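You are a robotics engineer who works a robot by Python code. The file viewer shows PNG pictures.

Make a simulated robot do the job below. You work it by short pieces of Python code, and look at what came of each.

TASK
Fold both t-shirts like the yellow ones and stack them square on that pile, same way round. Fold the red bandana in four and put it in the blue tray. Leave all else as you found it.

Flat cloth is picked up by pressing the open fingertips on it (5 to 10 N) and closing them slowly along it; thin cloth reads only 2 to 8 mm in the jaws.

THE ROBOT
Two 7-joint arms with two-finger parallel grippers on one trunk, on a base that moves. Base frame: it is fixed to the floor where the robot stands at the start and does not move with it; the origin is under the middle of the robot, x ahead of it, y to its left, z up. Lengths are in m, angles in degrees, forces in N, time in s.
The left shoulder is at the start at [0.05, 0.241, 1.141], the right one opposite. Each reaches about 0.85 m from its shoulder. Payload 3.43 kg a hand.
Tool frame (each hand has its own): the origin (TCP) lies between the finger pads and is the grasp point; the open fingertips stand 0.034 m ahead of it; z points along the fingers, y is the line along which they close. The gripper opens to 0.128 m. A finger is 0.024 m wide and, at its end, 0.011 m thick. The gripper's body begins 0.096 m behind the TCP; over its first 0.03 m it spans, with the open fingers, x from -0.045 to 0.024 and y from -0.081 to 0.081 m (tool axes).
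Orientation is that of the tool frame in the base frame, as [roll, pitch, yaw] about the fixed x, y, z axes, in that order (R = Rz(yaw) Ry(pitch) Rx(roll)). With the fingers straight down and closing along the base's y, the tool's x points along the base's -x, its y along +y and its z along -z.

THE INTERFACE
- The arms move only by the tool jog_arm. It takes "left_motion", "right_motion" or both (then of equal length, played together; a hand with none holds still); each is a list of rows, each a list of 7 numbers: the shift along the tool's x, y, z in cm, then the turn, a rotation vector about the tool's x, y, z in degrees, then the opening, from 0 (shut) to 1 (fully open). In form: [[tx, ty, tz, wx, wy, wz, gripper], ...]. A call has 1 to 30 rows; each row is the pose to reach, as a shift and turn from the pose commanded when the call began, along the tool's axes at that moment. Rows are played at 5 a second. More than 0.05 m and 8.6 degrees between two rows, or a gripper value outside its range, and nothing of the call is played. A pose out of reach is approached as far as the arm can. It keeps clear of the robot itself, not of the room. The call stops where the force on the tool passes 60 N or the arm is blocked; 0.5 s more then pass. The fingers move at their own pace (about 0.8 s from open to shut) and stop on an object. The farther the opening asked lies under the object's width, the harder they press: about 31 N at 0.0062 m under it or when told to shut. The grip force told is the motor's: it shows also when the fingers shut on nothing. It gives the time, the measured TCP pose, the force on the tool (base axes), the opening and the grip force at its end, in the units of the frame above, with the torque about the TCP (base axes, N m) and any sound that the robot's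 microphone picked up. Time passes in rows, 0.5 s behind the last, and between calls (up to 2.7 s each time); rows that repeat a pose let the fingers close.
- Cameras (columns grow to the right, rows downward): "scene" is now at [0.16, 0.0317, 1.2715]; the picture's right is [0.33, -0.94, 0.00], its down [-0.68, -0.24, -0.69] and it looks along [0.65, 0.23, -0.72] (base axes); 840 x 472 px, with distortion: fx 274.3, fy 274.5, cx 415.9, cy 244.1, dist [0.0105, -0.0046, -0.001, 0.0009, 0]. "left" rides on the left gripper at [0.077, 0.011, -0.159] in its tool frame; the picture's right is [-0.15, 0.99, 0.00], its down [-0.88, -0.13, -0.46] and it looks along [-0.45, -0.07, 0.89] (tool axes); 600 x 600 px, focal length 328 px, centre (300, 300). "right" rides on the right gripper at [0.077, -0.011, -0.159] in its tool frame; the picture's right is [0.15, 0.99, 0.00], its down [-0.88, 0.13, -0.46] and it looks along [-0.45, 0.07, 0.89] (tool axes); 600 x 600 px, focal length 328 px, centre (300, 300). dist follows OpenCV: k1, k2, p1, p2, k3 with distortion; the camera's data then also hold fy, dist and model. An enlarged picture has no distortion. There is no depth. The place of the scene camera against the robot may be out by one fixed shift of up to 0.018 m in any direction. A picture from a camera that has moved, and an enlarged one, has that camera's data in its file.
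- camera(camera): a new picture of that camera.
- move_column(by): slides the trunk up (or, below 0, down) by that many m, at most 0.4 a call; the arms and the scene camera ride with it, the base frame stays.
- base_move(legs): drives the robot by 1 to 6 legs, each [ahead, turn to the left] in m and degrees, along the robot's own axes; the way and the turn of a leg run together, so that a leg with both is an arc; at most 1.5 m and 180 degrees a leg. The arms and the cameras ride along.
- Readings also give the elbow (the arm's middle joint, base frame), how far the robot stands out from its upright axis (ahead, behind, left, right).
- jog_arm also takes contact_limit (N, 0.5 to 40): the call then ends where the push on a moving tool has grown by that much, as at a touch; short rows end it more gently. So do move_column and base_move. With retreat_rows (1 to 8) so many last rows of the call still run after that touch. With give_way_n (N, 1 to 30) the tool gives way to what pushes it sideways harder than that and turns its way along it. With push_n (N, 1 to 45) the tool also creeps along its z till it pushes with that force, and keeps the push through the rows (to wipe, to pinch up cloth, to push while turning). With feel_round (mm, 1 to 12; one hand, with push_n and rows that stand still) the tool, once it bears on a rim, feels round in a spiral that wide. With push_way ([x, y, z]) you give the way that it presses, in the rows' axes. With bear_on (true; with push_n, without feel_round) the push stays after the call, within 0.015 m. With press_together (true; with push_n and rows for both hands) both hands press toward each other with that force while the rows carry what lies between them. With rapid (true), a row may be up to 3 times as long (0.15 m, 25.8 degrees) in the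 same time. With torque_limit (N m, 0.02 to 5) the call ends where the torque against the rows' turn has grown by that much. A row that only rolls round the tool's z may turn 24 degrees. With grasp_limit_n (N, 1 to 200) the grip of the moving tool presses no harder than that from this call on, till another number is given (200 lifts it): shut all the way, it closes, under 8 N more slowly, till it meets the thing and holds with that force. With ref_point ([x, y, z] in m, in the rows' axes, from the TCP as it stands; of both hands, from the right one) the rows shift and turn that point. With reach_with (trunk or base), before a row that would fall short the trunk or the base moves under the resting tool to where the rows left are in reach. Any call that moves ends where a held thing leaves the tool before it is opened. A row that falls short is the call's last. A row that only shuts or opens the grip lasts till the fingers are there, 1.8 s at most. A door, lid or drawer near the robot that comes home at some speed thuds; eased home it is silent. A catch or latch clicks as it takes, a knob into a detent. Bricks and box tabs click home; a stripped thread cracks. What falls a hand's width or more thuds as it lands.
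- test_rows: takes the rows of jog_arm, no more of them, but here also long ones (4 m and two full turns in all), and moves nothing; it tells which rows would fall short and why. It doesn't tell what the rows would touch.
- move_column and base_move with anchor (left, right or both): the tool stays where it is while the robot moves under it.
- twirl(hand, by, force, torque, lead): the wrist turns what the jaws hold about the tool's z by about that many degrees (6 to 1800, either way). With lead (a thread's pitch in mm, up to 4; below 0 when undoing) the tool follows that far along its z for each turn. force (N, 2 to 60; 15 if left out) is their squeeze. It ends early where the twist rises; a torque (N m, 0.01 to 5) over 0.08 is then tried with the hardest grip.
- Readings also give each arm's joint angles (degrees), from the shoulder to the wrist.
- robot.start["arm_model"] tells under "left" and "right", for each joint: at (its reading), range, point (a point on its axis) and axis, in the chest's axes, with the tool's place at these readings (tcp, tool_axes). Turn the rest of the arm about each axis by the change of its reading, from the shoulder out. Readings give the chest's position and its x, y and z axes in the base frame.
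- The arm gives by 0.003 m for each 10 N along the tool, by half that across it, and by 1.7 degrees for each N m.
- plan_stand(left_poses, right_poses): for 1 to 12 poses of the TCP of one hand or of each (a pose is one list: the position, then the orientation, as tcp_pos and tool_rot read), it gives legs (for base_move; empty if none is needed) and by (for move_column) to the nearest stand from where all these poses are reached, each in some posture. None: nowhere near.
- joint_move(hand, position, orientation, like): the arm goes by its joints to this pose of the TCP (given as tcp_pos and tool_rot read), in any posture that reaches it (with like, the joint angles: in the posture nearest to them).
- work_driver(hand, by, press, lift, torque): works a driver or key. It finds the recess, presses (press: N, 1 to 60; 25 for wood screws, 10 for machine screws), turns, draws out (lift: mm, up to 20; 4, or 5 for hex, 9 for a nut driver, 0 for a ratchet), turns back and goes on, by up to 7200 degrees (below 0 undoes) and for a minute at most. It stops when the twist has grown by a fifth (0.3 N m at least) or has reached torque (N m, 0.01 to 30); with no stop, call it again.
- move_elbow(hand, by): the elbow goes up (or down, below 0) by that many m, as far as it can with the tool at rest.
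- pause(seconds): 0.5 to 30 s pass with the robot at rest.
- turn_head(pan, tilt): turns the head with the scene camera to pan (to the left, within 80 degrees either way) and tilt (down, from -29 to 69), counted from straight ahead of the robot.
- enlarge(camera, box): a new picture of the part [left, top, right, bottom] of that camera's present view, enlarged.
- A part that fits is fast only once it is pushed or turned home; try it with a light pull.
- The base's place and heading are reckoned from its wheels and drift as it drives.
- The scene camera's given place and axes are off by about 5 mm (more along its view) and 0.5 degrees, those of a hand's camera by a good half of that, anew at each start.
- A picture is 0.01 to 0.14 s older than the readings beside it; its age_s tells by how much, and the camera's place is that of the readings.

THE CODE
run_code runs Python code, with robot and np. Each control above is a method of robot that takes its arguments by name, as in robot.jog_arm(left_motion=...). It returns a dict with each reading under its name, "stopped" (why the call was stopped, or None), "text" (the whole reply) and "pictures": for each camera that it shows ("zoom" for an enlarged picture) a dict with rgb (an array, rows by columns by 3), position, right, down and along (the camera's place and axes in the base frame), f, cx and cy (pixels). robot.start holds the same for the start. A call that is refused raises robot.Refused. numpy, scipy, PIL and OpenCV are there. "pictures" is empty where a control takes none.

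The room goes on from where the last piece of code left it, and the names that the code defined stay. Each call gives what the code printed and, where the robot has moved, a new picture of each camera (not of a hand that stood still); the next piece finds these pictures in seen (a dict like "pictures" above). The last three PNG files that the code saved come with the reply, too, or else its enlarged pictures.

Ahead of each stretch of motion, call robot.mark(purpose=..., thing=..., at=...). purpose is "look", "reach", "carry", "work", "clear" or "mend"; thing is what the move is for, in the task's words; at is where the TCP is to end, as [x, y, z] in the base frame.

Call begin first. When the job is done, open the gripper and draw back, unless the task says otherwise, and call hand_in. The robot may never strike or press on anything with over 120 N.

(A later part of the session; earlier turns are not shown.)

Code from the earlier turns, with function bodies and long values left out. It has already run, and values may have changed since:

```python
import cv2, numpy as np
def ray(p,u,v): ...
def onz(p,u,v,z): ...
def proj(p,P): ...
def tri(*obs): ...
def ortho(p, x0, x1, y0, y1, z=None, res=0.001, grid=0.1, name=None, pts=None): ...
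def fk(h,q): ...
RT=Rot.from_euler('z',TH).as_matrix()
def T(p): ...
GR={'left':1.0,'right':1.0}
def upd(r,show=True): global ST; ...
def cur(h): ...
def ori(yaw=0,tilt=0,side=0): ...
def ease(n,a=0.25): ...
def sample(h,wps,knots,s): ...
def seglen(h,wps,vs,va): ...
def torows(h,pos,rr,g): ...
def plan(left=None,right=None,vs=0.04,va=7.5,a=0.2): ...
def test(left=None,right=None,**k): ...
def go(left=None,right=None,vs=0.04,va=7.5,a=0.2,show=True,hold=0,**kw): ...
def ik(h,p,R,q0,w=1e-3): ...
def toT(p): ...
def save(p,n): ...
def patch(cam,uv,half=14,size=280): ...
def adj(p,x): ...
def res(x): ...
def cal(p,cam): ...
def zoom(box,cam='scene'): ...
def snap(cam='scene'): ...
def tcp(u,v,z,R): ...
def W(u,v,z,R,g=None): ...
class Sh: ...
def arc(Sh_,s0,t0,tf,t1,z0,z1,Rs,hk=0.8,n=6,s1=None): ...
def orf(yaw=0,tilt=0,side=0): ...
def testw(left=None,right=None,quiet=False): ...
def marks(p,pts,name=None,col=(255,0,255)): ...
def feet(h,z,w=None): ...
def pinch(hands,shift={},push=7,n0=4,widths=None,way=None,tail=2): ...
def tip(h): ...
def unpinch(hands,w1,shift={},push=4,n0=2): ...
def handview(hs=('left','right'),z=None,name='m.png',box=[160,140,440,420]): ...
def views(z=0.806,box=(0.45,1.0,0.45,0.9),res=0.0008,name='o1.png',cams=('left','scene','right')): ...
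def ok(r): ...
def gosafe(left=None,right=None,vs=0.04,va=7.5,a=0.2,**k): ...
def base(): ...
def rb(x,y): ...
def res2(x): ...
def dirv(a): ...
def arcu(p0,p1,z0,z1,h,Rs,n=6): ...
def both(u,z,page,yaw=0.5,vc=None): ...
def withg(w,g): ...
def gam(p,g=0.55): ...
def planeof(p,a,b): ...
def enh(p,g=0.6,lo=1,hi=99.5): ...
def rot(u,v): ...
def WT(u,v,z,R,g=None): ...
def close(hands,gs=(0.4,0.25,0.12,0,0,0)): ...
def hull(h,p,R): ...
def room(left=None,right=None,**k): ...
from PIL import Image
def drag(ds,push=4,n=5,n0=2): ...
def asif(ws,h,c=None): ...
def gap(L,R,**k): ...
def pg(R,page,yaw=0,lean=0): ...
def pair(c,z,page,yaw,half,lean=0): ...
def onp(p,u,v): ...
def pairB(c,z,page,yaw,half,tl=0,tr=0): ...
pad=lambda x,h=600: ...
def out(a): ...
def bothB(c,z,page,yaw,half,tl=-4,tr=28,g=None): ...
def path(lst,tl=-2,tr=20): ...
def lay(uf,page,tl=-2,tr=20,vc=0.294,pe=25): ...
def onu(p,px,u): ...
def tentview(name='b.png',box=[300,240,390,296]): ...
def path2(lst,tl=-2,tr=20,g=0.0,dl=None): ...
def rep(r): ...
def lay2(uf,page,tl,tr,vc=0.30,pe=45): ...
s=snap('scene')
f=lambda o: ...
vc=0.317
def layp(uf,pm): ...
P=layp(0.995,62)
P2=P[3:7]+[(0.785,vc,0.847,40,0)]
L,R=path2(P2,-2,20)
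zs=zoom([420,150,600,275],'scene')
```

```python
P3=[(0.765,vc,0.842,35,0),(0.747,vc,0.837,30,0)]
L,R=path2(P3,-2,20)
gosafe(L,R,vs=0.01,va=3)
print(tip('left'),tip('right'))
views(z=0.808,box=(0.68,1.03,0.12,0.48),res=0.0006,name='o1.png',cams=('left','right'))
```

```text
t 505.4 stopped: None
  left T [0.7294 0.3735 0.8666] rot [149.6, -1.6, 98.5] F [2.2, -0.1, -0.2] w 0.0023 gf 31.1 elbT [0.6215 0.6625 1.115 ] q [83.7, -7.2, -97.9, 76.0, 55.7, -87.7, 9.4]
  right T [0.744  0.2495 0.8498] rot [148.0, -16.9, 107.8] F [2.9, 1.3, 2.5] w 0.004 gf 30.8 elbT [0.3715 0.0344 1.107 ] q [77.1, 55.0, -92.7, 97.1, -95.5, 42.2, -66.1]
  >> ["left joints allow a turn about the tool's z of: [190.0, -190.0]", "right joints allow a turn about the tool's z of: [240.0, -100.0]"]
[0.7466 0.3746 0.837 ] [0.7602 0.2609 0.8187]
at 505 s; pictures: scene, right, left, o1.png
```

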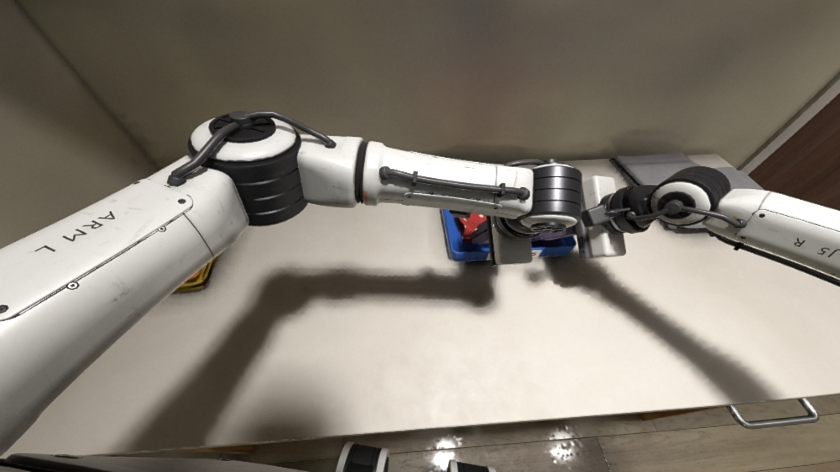

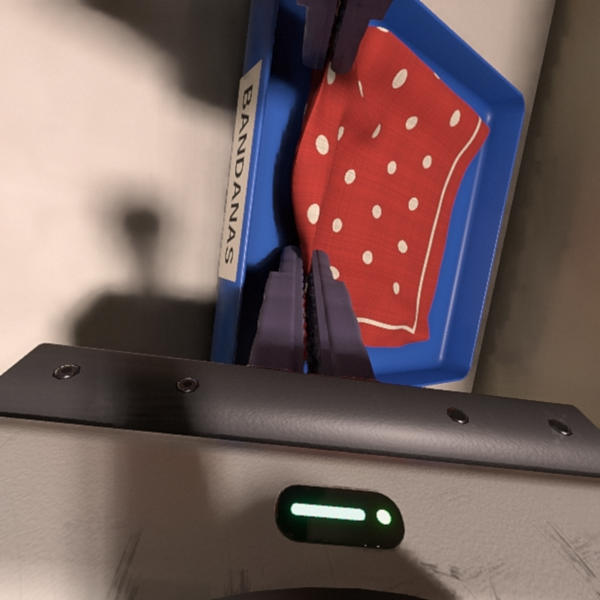

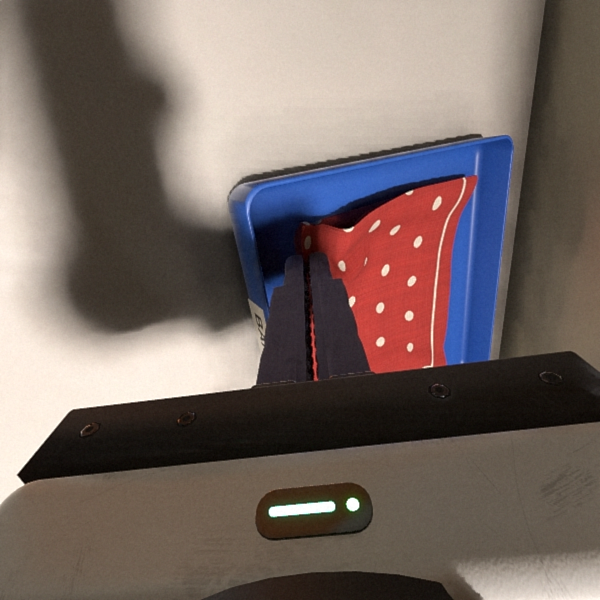

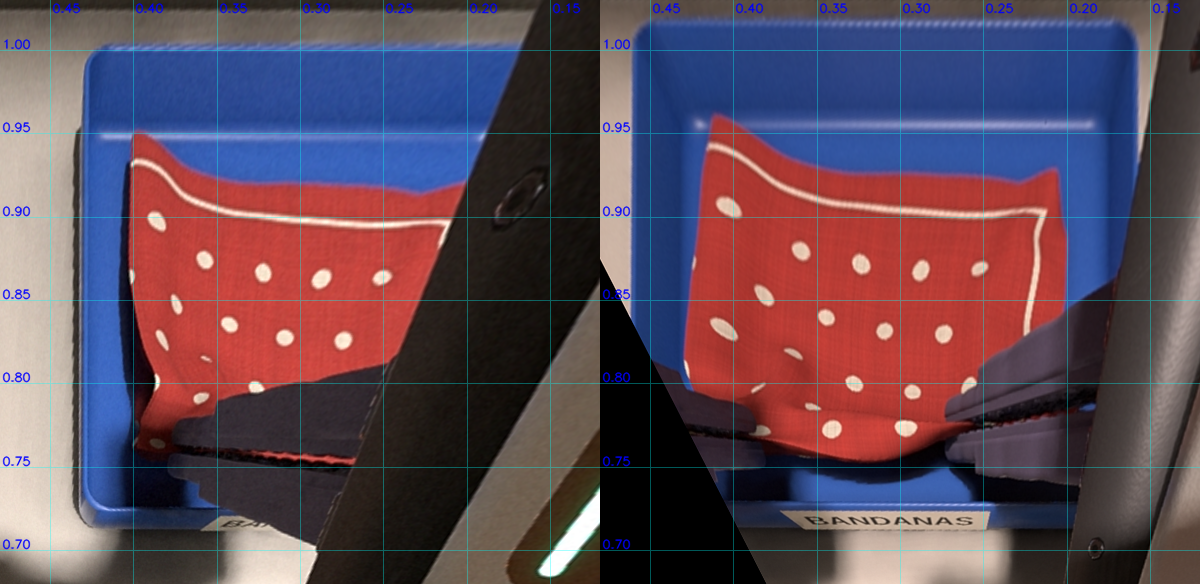

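```python
def rel(h,steps):
    p,R=cur(h);return [(p+np.array(d),R,g) for d,g in steps]
f30=np.array([-np.sin(np.radians(30)),0,np.cos(np.radians(30))]);n30=np.array([np.cos(np.radians(30)),0,np.sin(np.radians(30))])
st=[(0.003*n30+[0,0,0.002],0.11),(0.006*n30+[0,0,0.003],0.17),(0.006*n30+[0,0,0.004],0.17),(0.006*n30+0.02*f30,0.17),(0.005*n30+0.06*f30,0.17)]
robot.mark(purpose='clear',thing='red bandana',at=list(map(float,RT@(cur('left')[0]+0.06*f30))))
kw={}
for h in ('left','right'):
    p,R=cur(h)
    seq=[st[0],st[1],st[2],st[2]]+[(0.006*n30+[0,0,0.004]+k*f30,0.17) for k in (0.004,0.012,0.022,0.034,0.048,0.06,0.068)]
    kw[h+'_motion']=[[*map(float,100*R.T@np.array(d)),0,0,0,g] for d,g in seq];GR[h]=0.17
upd(robot.jog_arm(**kw))
views(z=0.81,box=(0.68,1.03,0.12,0.48),res=0.0006,name='o1.png',cams=('left','right'))
```

```text
t 508.0 stopped: None
  left T [0.7011 0.3725 0.9328] rot [149.6, -1.6, 98.5] F [3.0, 0.6, 1.0] w 0.0222 gf 0.1 elbT [0.6235 0.6622 1.146 ] q [89.1, -7.1, -91.8, 82.7, 60.0, -96.2, 11.3]
  right T [0.7145 0.2486 0.9128] rot [148.5, -17.1, 107.6] F [1.1, -0.4, -4.0] w 0.022 gf 0.0 elbT [0.3434 0.0199 1.131 ] q [82.7, 61.4, -89.4, 106.8, -93.4, 50.1, -62.3]
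  >> ["left joints allow a turn about the tool's z of: [190.0, -180.0]", "right joints allow a turn about the tool's z of: [230.0, -110.0]"]
at 508 s; pictures: scene, right, left, o1.png
```

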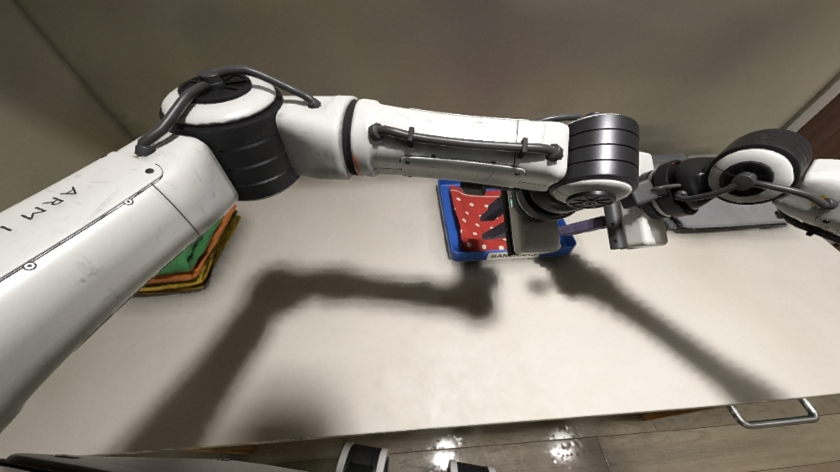

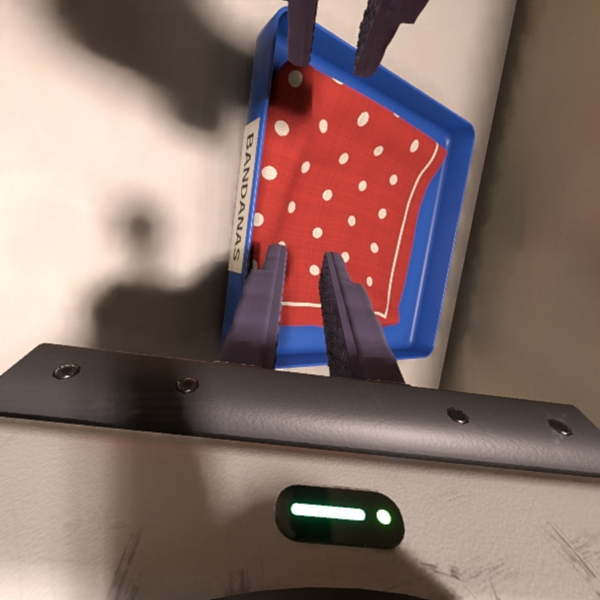

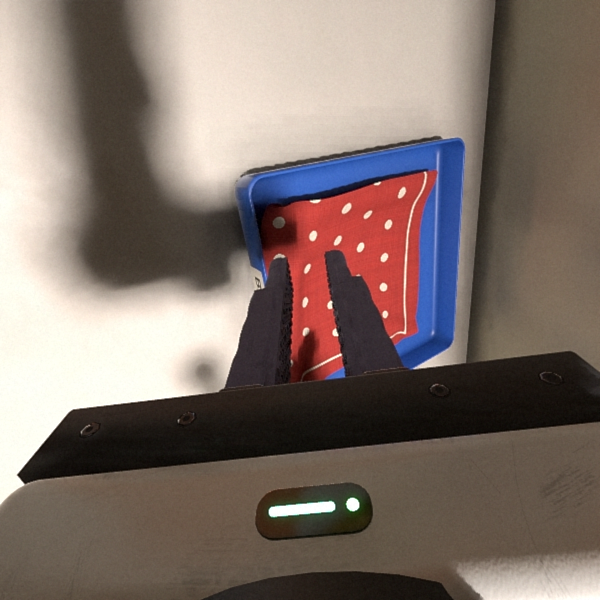

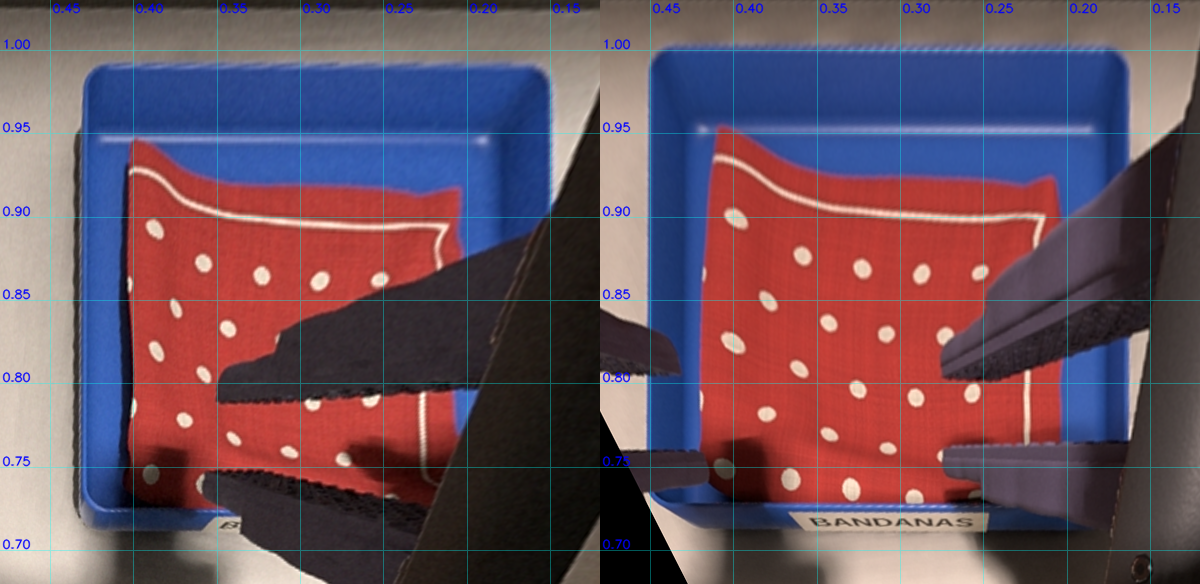

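```python
zr=zoom([215,20,515,380],'right');zl=zoom([220,120,490,390],'left');zs=zoom([430,165,590,275],'scene')
Image.fromarray(np.hstack([gam(zr,0.7),gam(zl,0.6)])).save('b.png');Image.fromarray(gam(zs,0.6)).save('a.png')
def dots(p,amin=60):
    im=p['rgb'].astype(int);m=((im[...,1]>0.72*im[...,0])&(im[...,0]>70)&(im[...,2]<im[...,0])).astype(np.uint8)
    n,lab,stt,c=cv2.connectedComponentsWithStats(m)
    return [tuple(c[i]) for i in range(1,n) if amin<stt[i,4]<1200 and stt[i,4]>0.5*stt[i,2]*stt[i,3]]
dr,dl=dots(zr),dots(zl)
out=[]
for a in dr:
    best=None
    for b in dl:
        X,e=tri((zr,*a),(zl,*b))
        if 0.8<X[2]<0.845 and max(e)<0.0025 and (best is None or max(e)<best[1]): best=(X,max(e))
    if best: out.append(np.r_[best[0],best[1]])
print(np.round(sorted(out,key=lambda x:x[0]),4))
```

```text
[[0.7374 0.3942 0.8337 0.0017]
 [0.7375 0.3622 0.8185 0.0008]
 [0.7591 0.3069 0.8121 0.0009]
 [0.7659 0.3411 0.8144 0.0009]
 [0.7711 0.3732 0.8245 0.001 ]
 [0.7908 0.2908 0.8085 0.0017]
 [0.7918 0.2569 0.8108 0.0018]
 [0.8041 0.3587 0.8145 0.0011]
 [0.8078 0.3899 0.8283 0.0012]
 [0.8348 0.3427 0.8101 0.0013]
 [0.8416 0.3758 0.8168 0.0014]
 [0.8631 0.2523 0.8117 0.0015]
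 [0.8638 0.2871 0.8102 0.0015]
 [0.8664 0.3224 0.8107 0.0015]
 [0.8731 0.3578 0.8116 0.0015]
 [0.8799 0.3898 0.8252 0.0015]]
at 508 s; pictures: b.png, a.png
```

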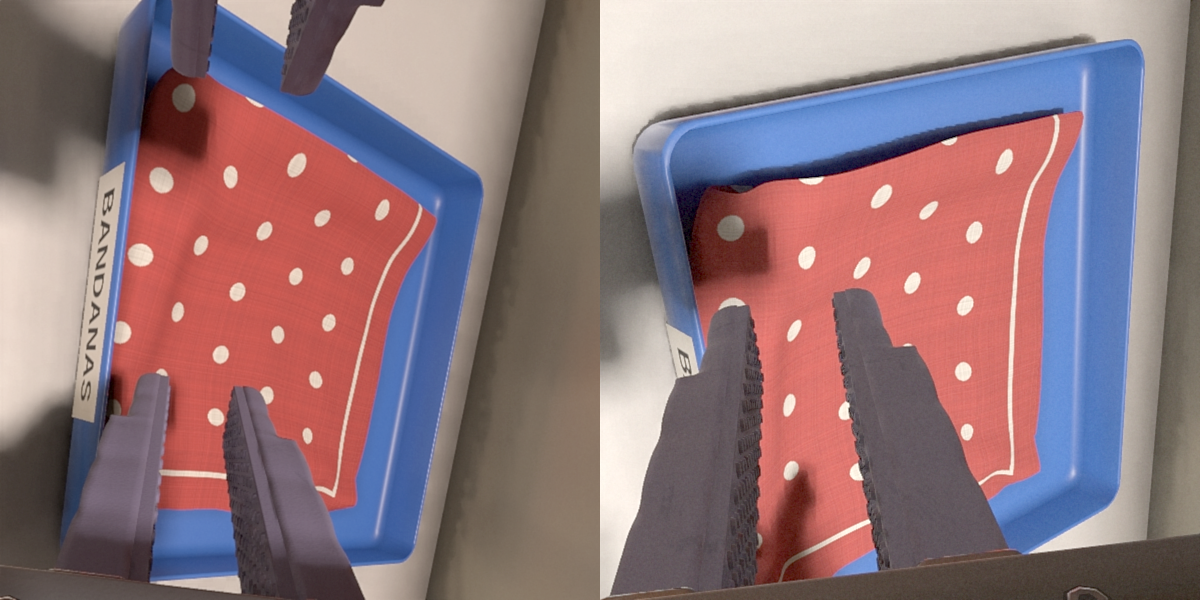

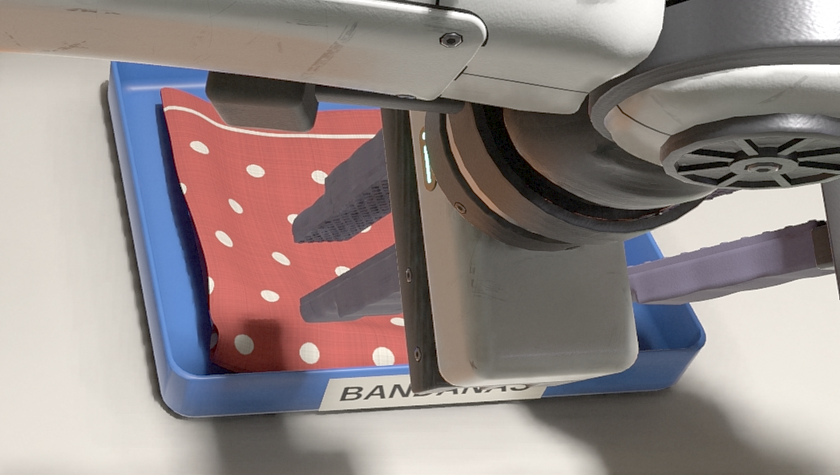

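```python
RLc=cur('left')[1];RRc=cur('right')[1]
Lw=[W(0.68,0.42,0.945,RLc,0.45),W(0.61,0.58,0.985,RLc,0.9),W(0.58,0.68,0.99,RLc,1.0)]
Rw=[W(0.70,0.23,0.935,RRc,0.45),W(0.63,0.14,0.98,RRc,0.9),W(0.58,0.09,0.99,RRc,1.0)]
print(rep(testw(Lw,Rw,quiet=True)));room(Lw,Rw);print(gap(Lw,Rw).min())
robot.mark(purpose='clear',thing='red bandana',at=list(map(float,RT@Lw[-1][0])))
gosafe(Lw,Rw,vs=0.035)
s=snap('scene');Image.fromarray(s['rgb']).resize((1680,944)).save('s.png')
zs=zoom([425,160,595,275],'scene');Image.fromarray(gam(zs,0.7)).save('a.png')
zp=zoom([60,170,270,305],'scene');Image.fromarray(gam(zp,0.7)).save('b.png')
```

```text
[('left ', ['row 3 '], [('row 3: joint 4 at its end (1 is at the shoulder)', '0.067')])]
left shelf gap 0.188 max v 0.779 max u 0.736 min z 0.898 min z over pile None
right shelf gap 0.178 max v 0.294 max u 0.752 min z 0.880 min z over pile None
0.044
12 left hand would fall short: row 10, 11, 12 (row 10: joint 4 at its end (1 is at the shoulder); short by 0.03 m and 0.0 degrees; the last pose is in reach with the trunk moved by -0.1 m; with reach_with the robot looks for a place from which the rows are in reach)
Traceback (most recent call last):
  File "code218", line 6, in <module>
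    gosafe(Lw,Rw,vs=0.035)
    ~~~~~~^^^^^^^^^^^^^^^^
  File "code39", line 7, in gosafe
    if not ok(r): print(n,r['text']);raise RuntimeError('would fall short')
                                     ^^^^^^^^^^^^^^^^^^^^^^^^^^^^^^^^^^^^^^
RuntimeError: would fall short
at 508 s; pictures: scene
```

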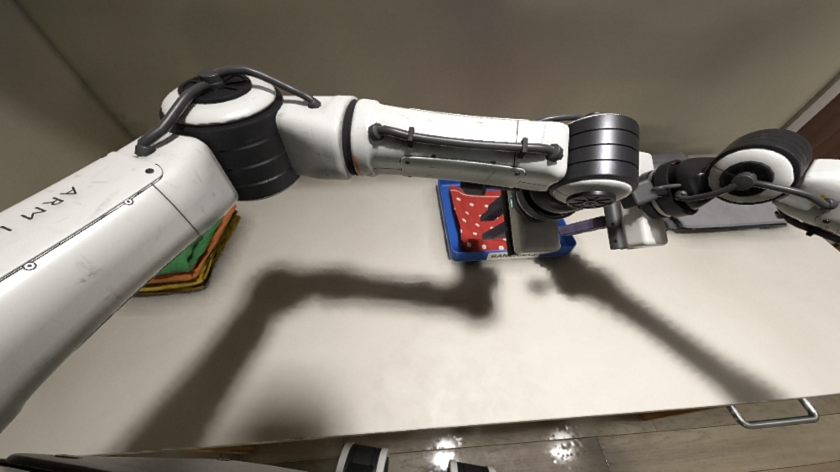

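```python
RL5=pg(ori(-90,-2),20);RL6=pg(ori(-90,-2),10)
Lw=[W(0.69,0.42,0.945,RLc,0.45),W(0.655,0.55,0.975,RL5,0.9),W(0.635,0.65,0.98,RL6,1.0)]
Rw=[W(0.70,0.23,0.935,RRc,0.45),W(0.64,0.14,0.975,RRc,0.9),W(0.60,0.08,0.98,RRc,1.0)]
print(rep(testw(Lw,Rw,quiet=True)));room(Lw,Rw);print(gap(Lw,Rw).min())
robot.mark(purpose='clear',thing='red bandana',at=list(map(float,RT@Lw[-1][0])))
gosafe(Lw,Rw,vs=0.035)
s=snap('scene');Image.fromarray(s['rgb']).resize((1680,944)).save('s.png')
zs=zoom([425,160,595,275],'scene');Image.fromarray(gam(zs,0.7)).save('a.png')
zp=zoom([60,170,270,305],'scene');Image.fromarray(gam(zp,0.7)).save('b.png')
```

```text
True
left shelf gap 0.147 max v 0.749 max u 0.737 min z 0.900 min z over pile None
right shelf gap 0.178 max v 0.294 max u 0.751 min z 0.881 min z over pile None
0.046
t 510.6 stopped: None
  left T [0.6298 0.6493 1.0142] rot [170.2, -1.9, 97.5] F [1.8, 0.7, -0.1] w 0.1265 gf 0.1 elbT [0.6027 0.9372 1.195 ] q [100.1, 45.4, -80.3, 127.8, 96.4, -101.6, 4.4]
  right T [0.5845 0.0687 1.011 ] rot [148.3, -17.1, 107.9] F [0.5, 1.3, -0.9] w 0.1265 gf 0.0 elbT [0.1771 0.0052 1.155 ] q [88.6, 92.8, -79.2, 105.0, -66.3, 70.1, -97.3]
  >> ["left joints allow a turn about the tool's z of: [170.0, -170.0]", "right joints allow a turn about the tool's z of: [270.0, -70.0]"]
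at 511 s; pictures: scene, right, left, s.png, a.png, b.png
```

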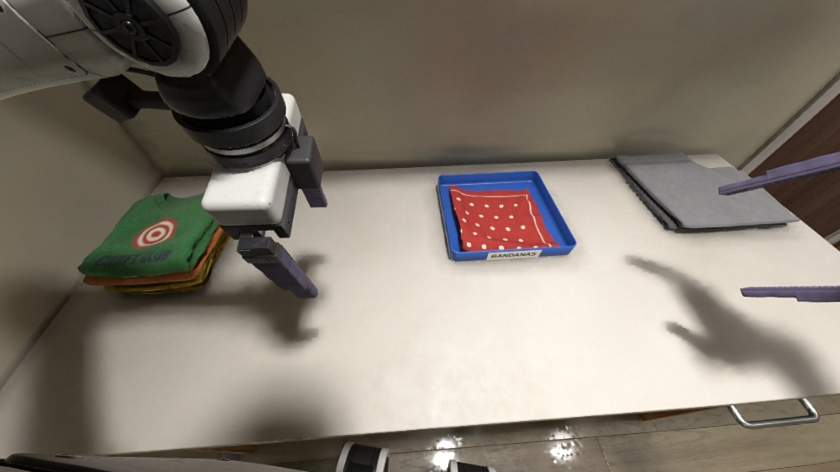

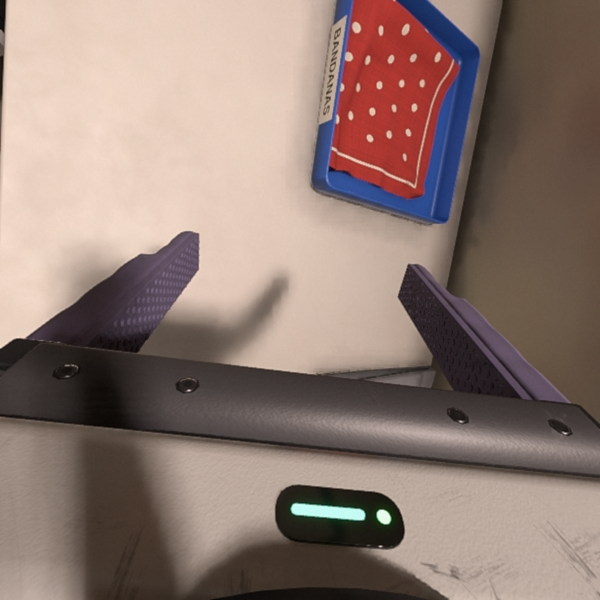

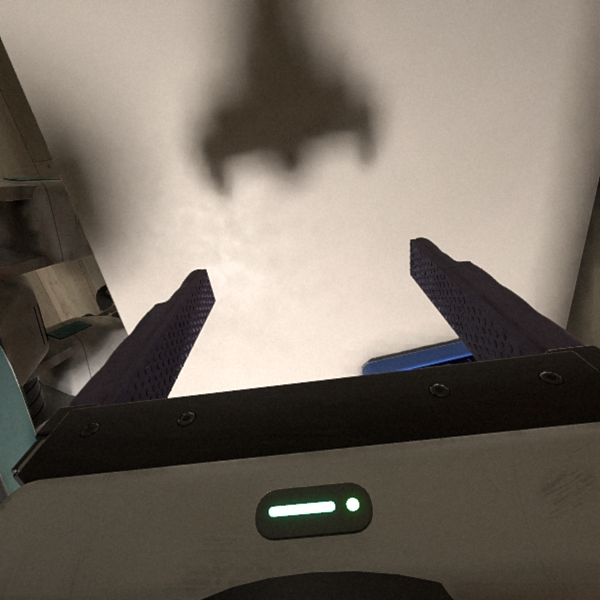

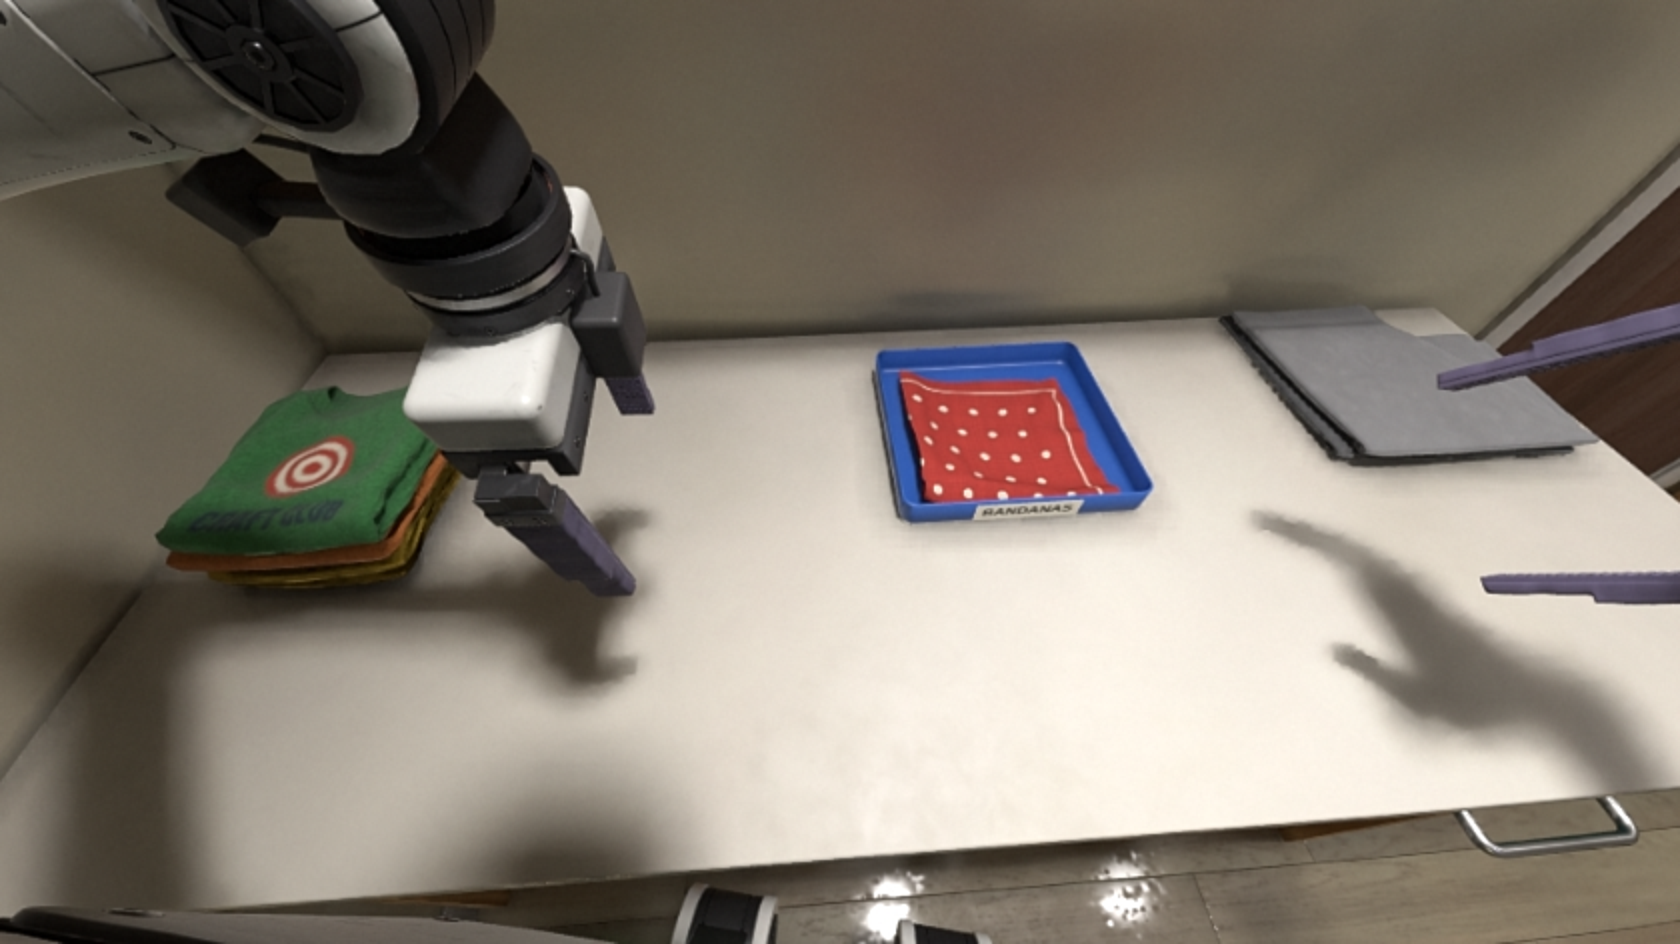

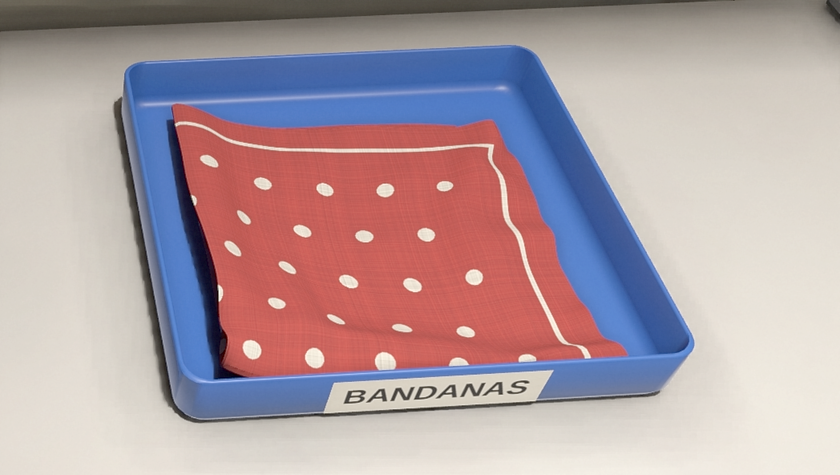

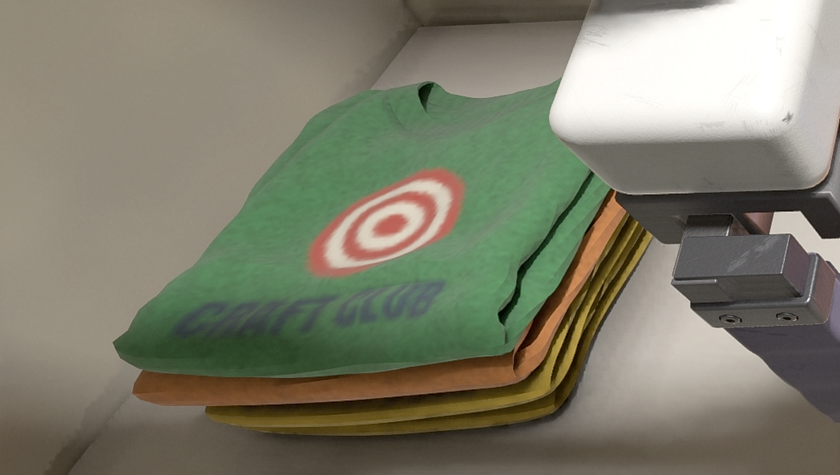

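```python
zr=zoom([300,60,480,240],'right');Image.fromarray(gam(zr,0.7)).save('a.png')
Image.fromarray(np.hstack([ortho(zs,0.69,0.99,0.15,0.45,z=0.812,res=0.0005,grid=0.02),ortho(zoom([290,0,520,230],'right'),0.69,0.99,0.15,0.45,z=0.812,res=0.0005,grid=0.02)])).save('o1.png')
```

```text
at 511 s; pictures: a.png, o1.png
```

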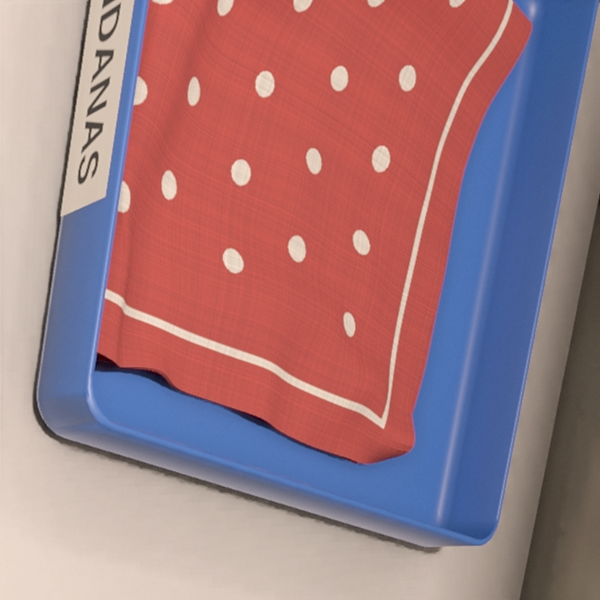

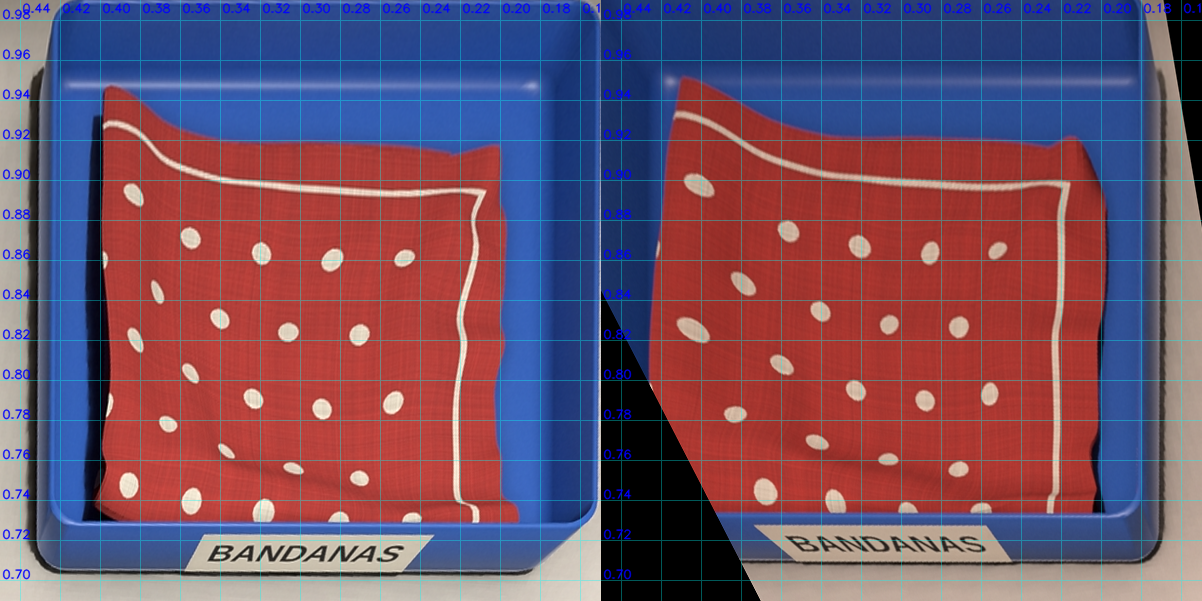

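Request:
hand_in()

```text
Handed in.
```

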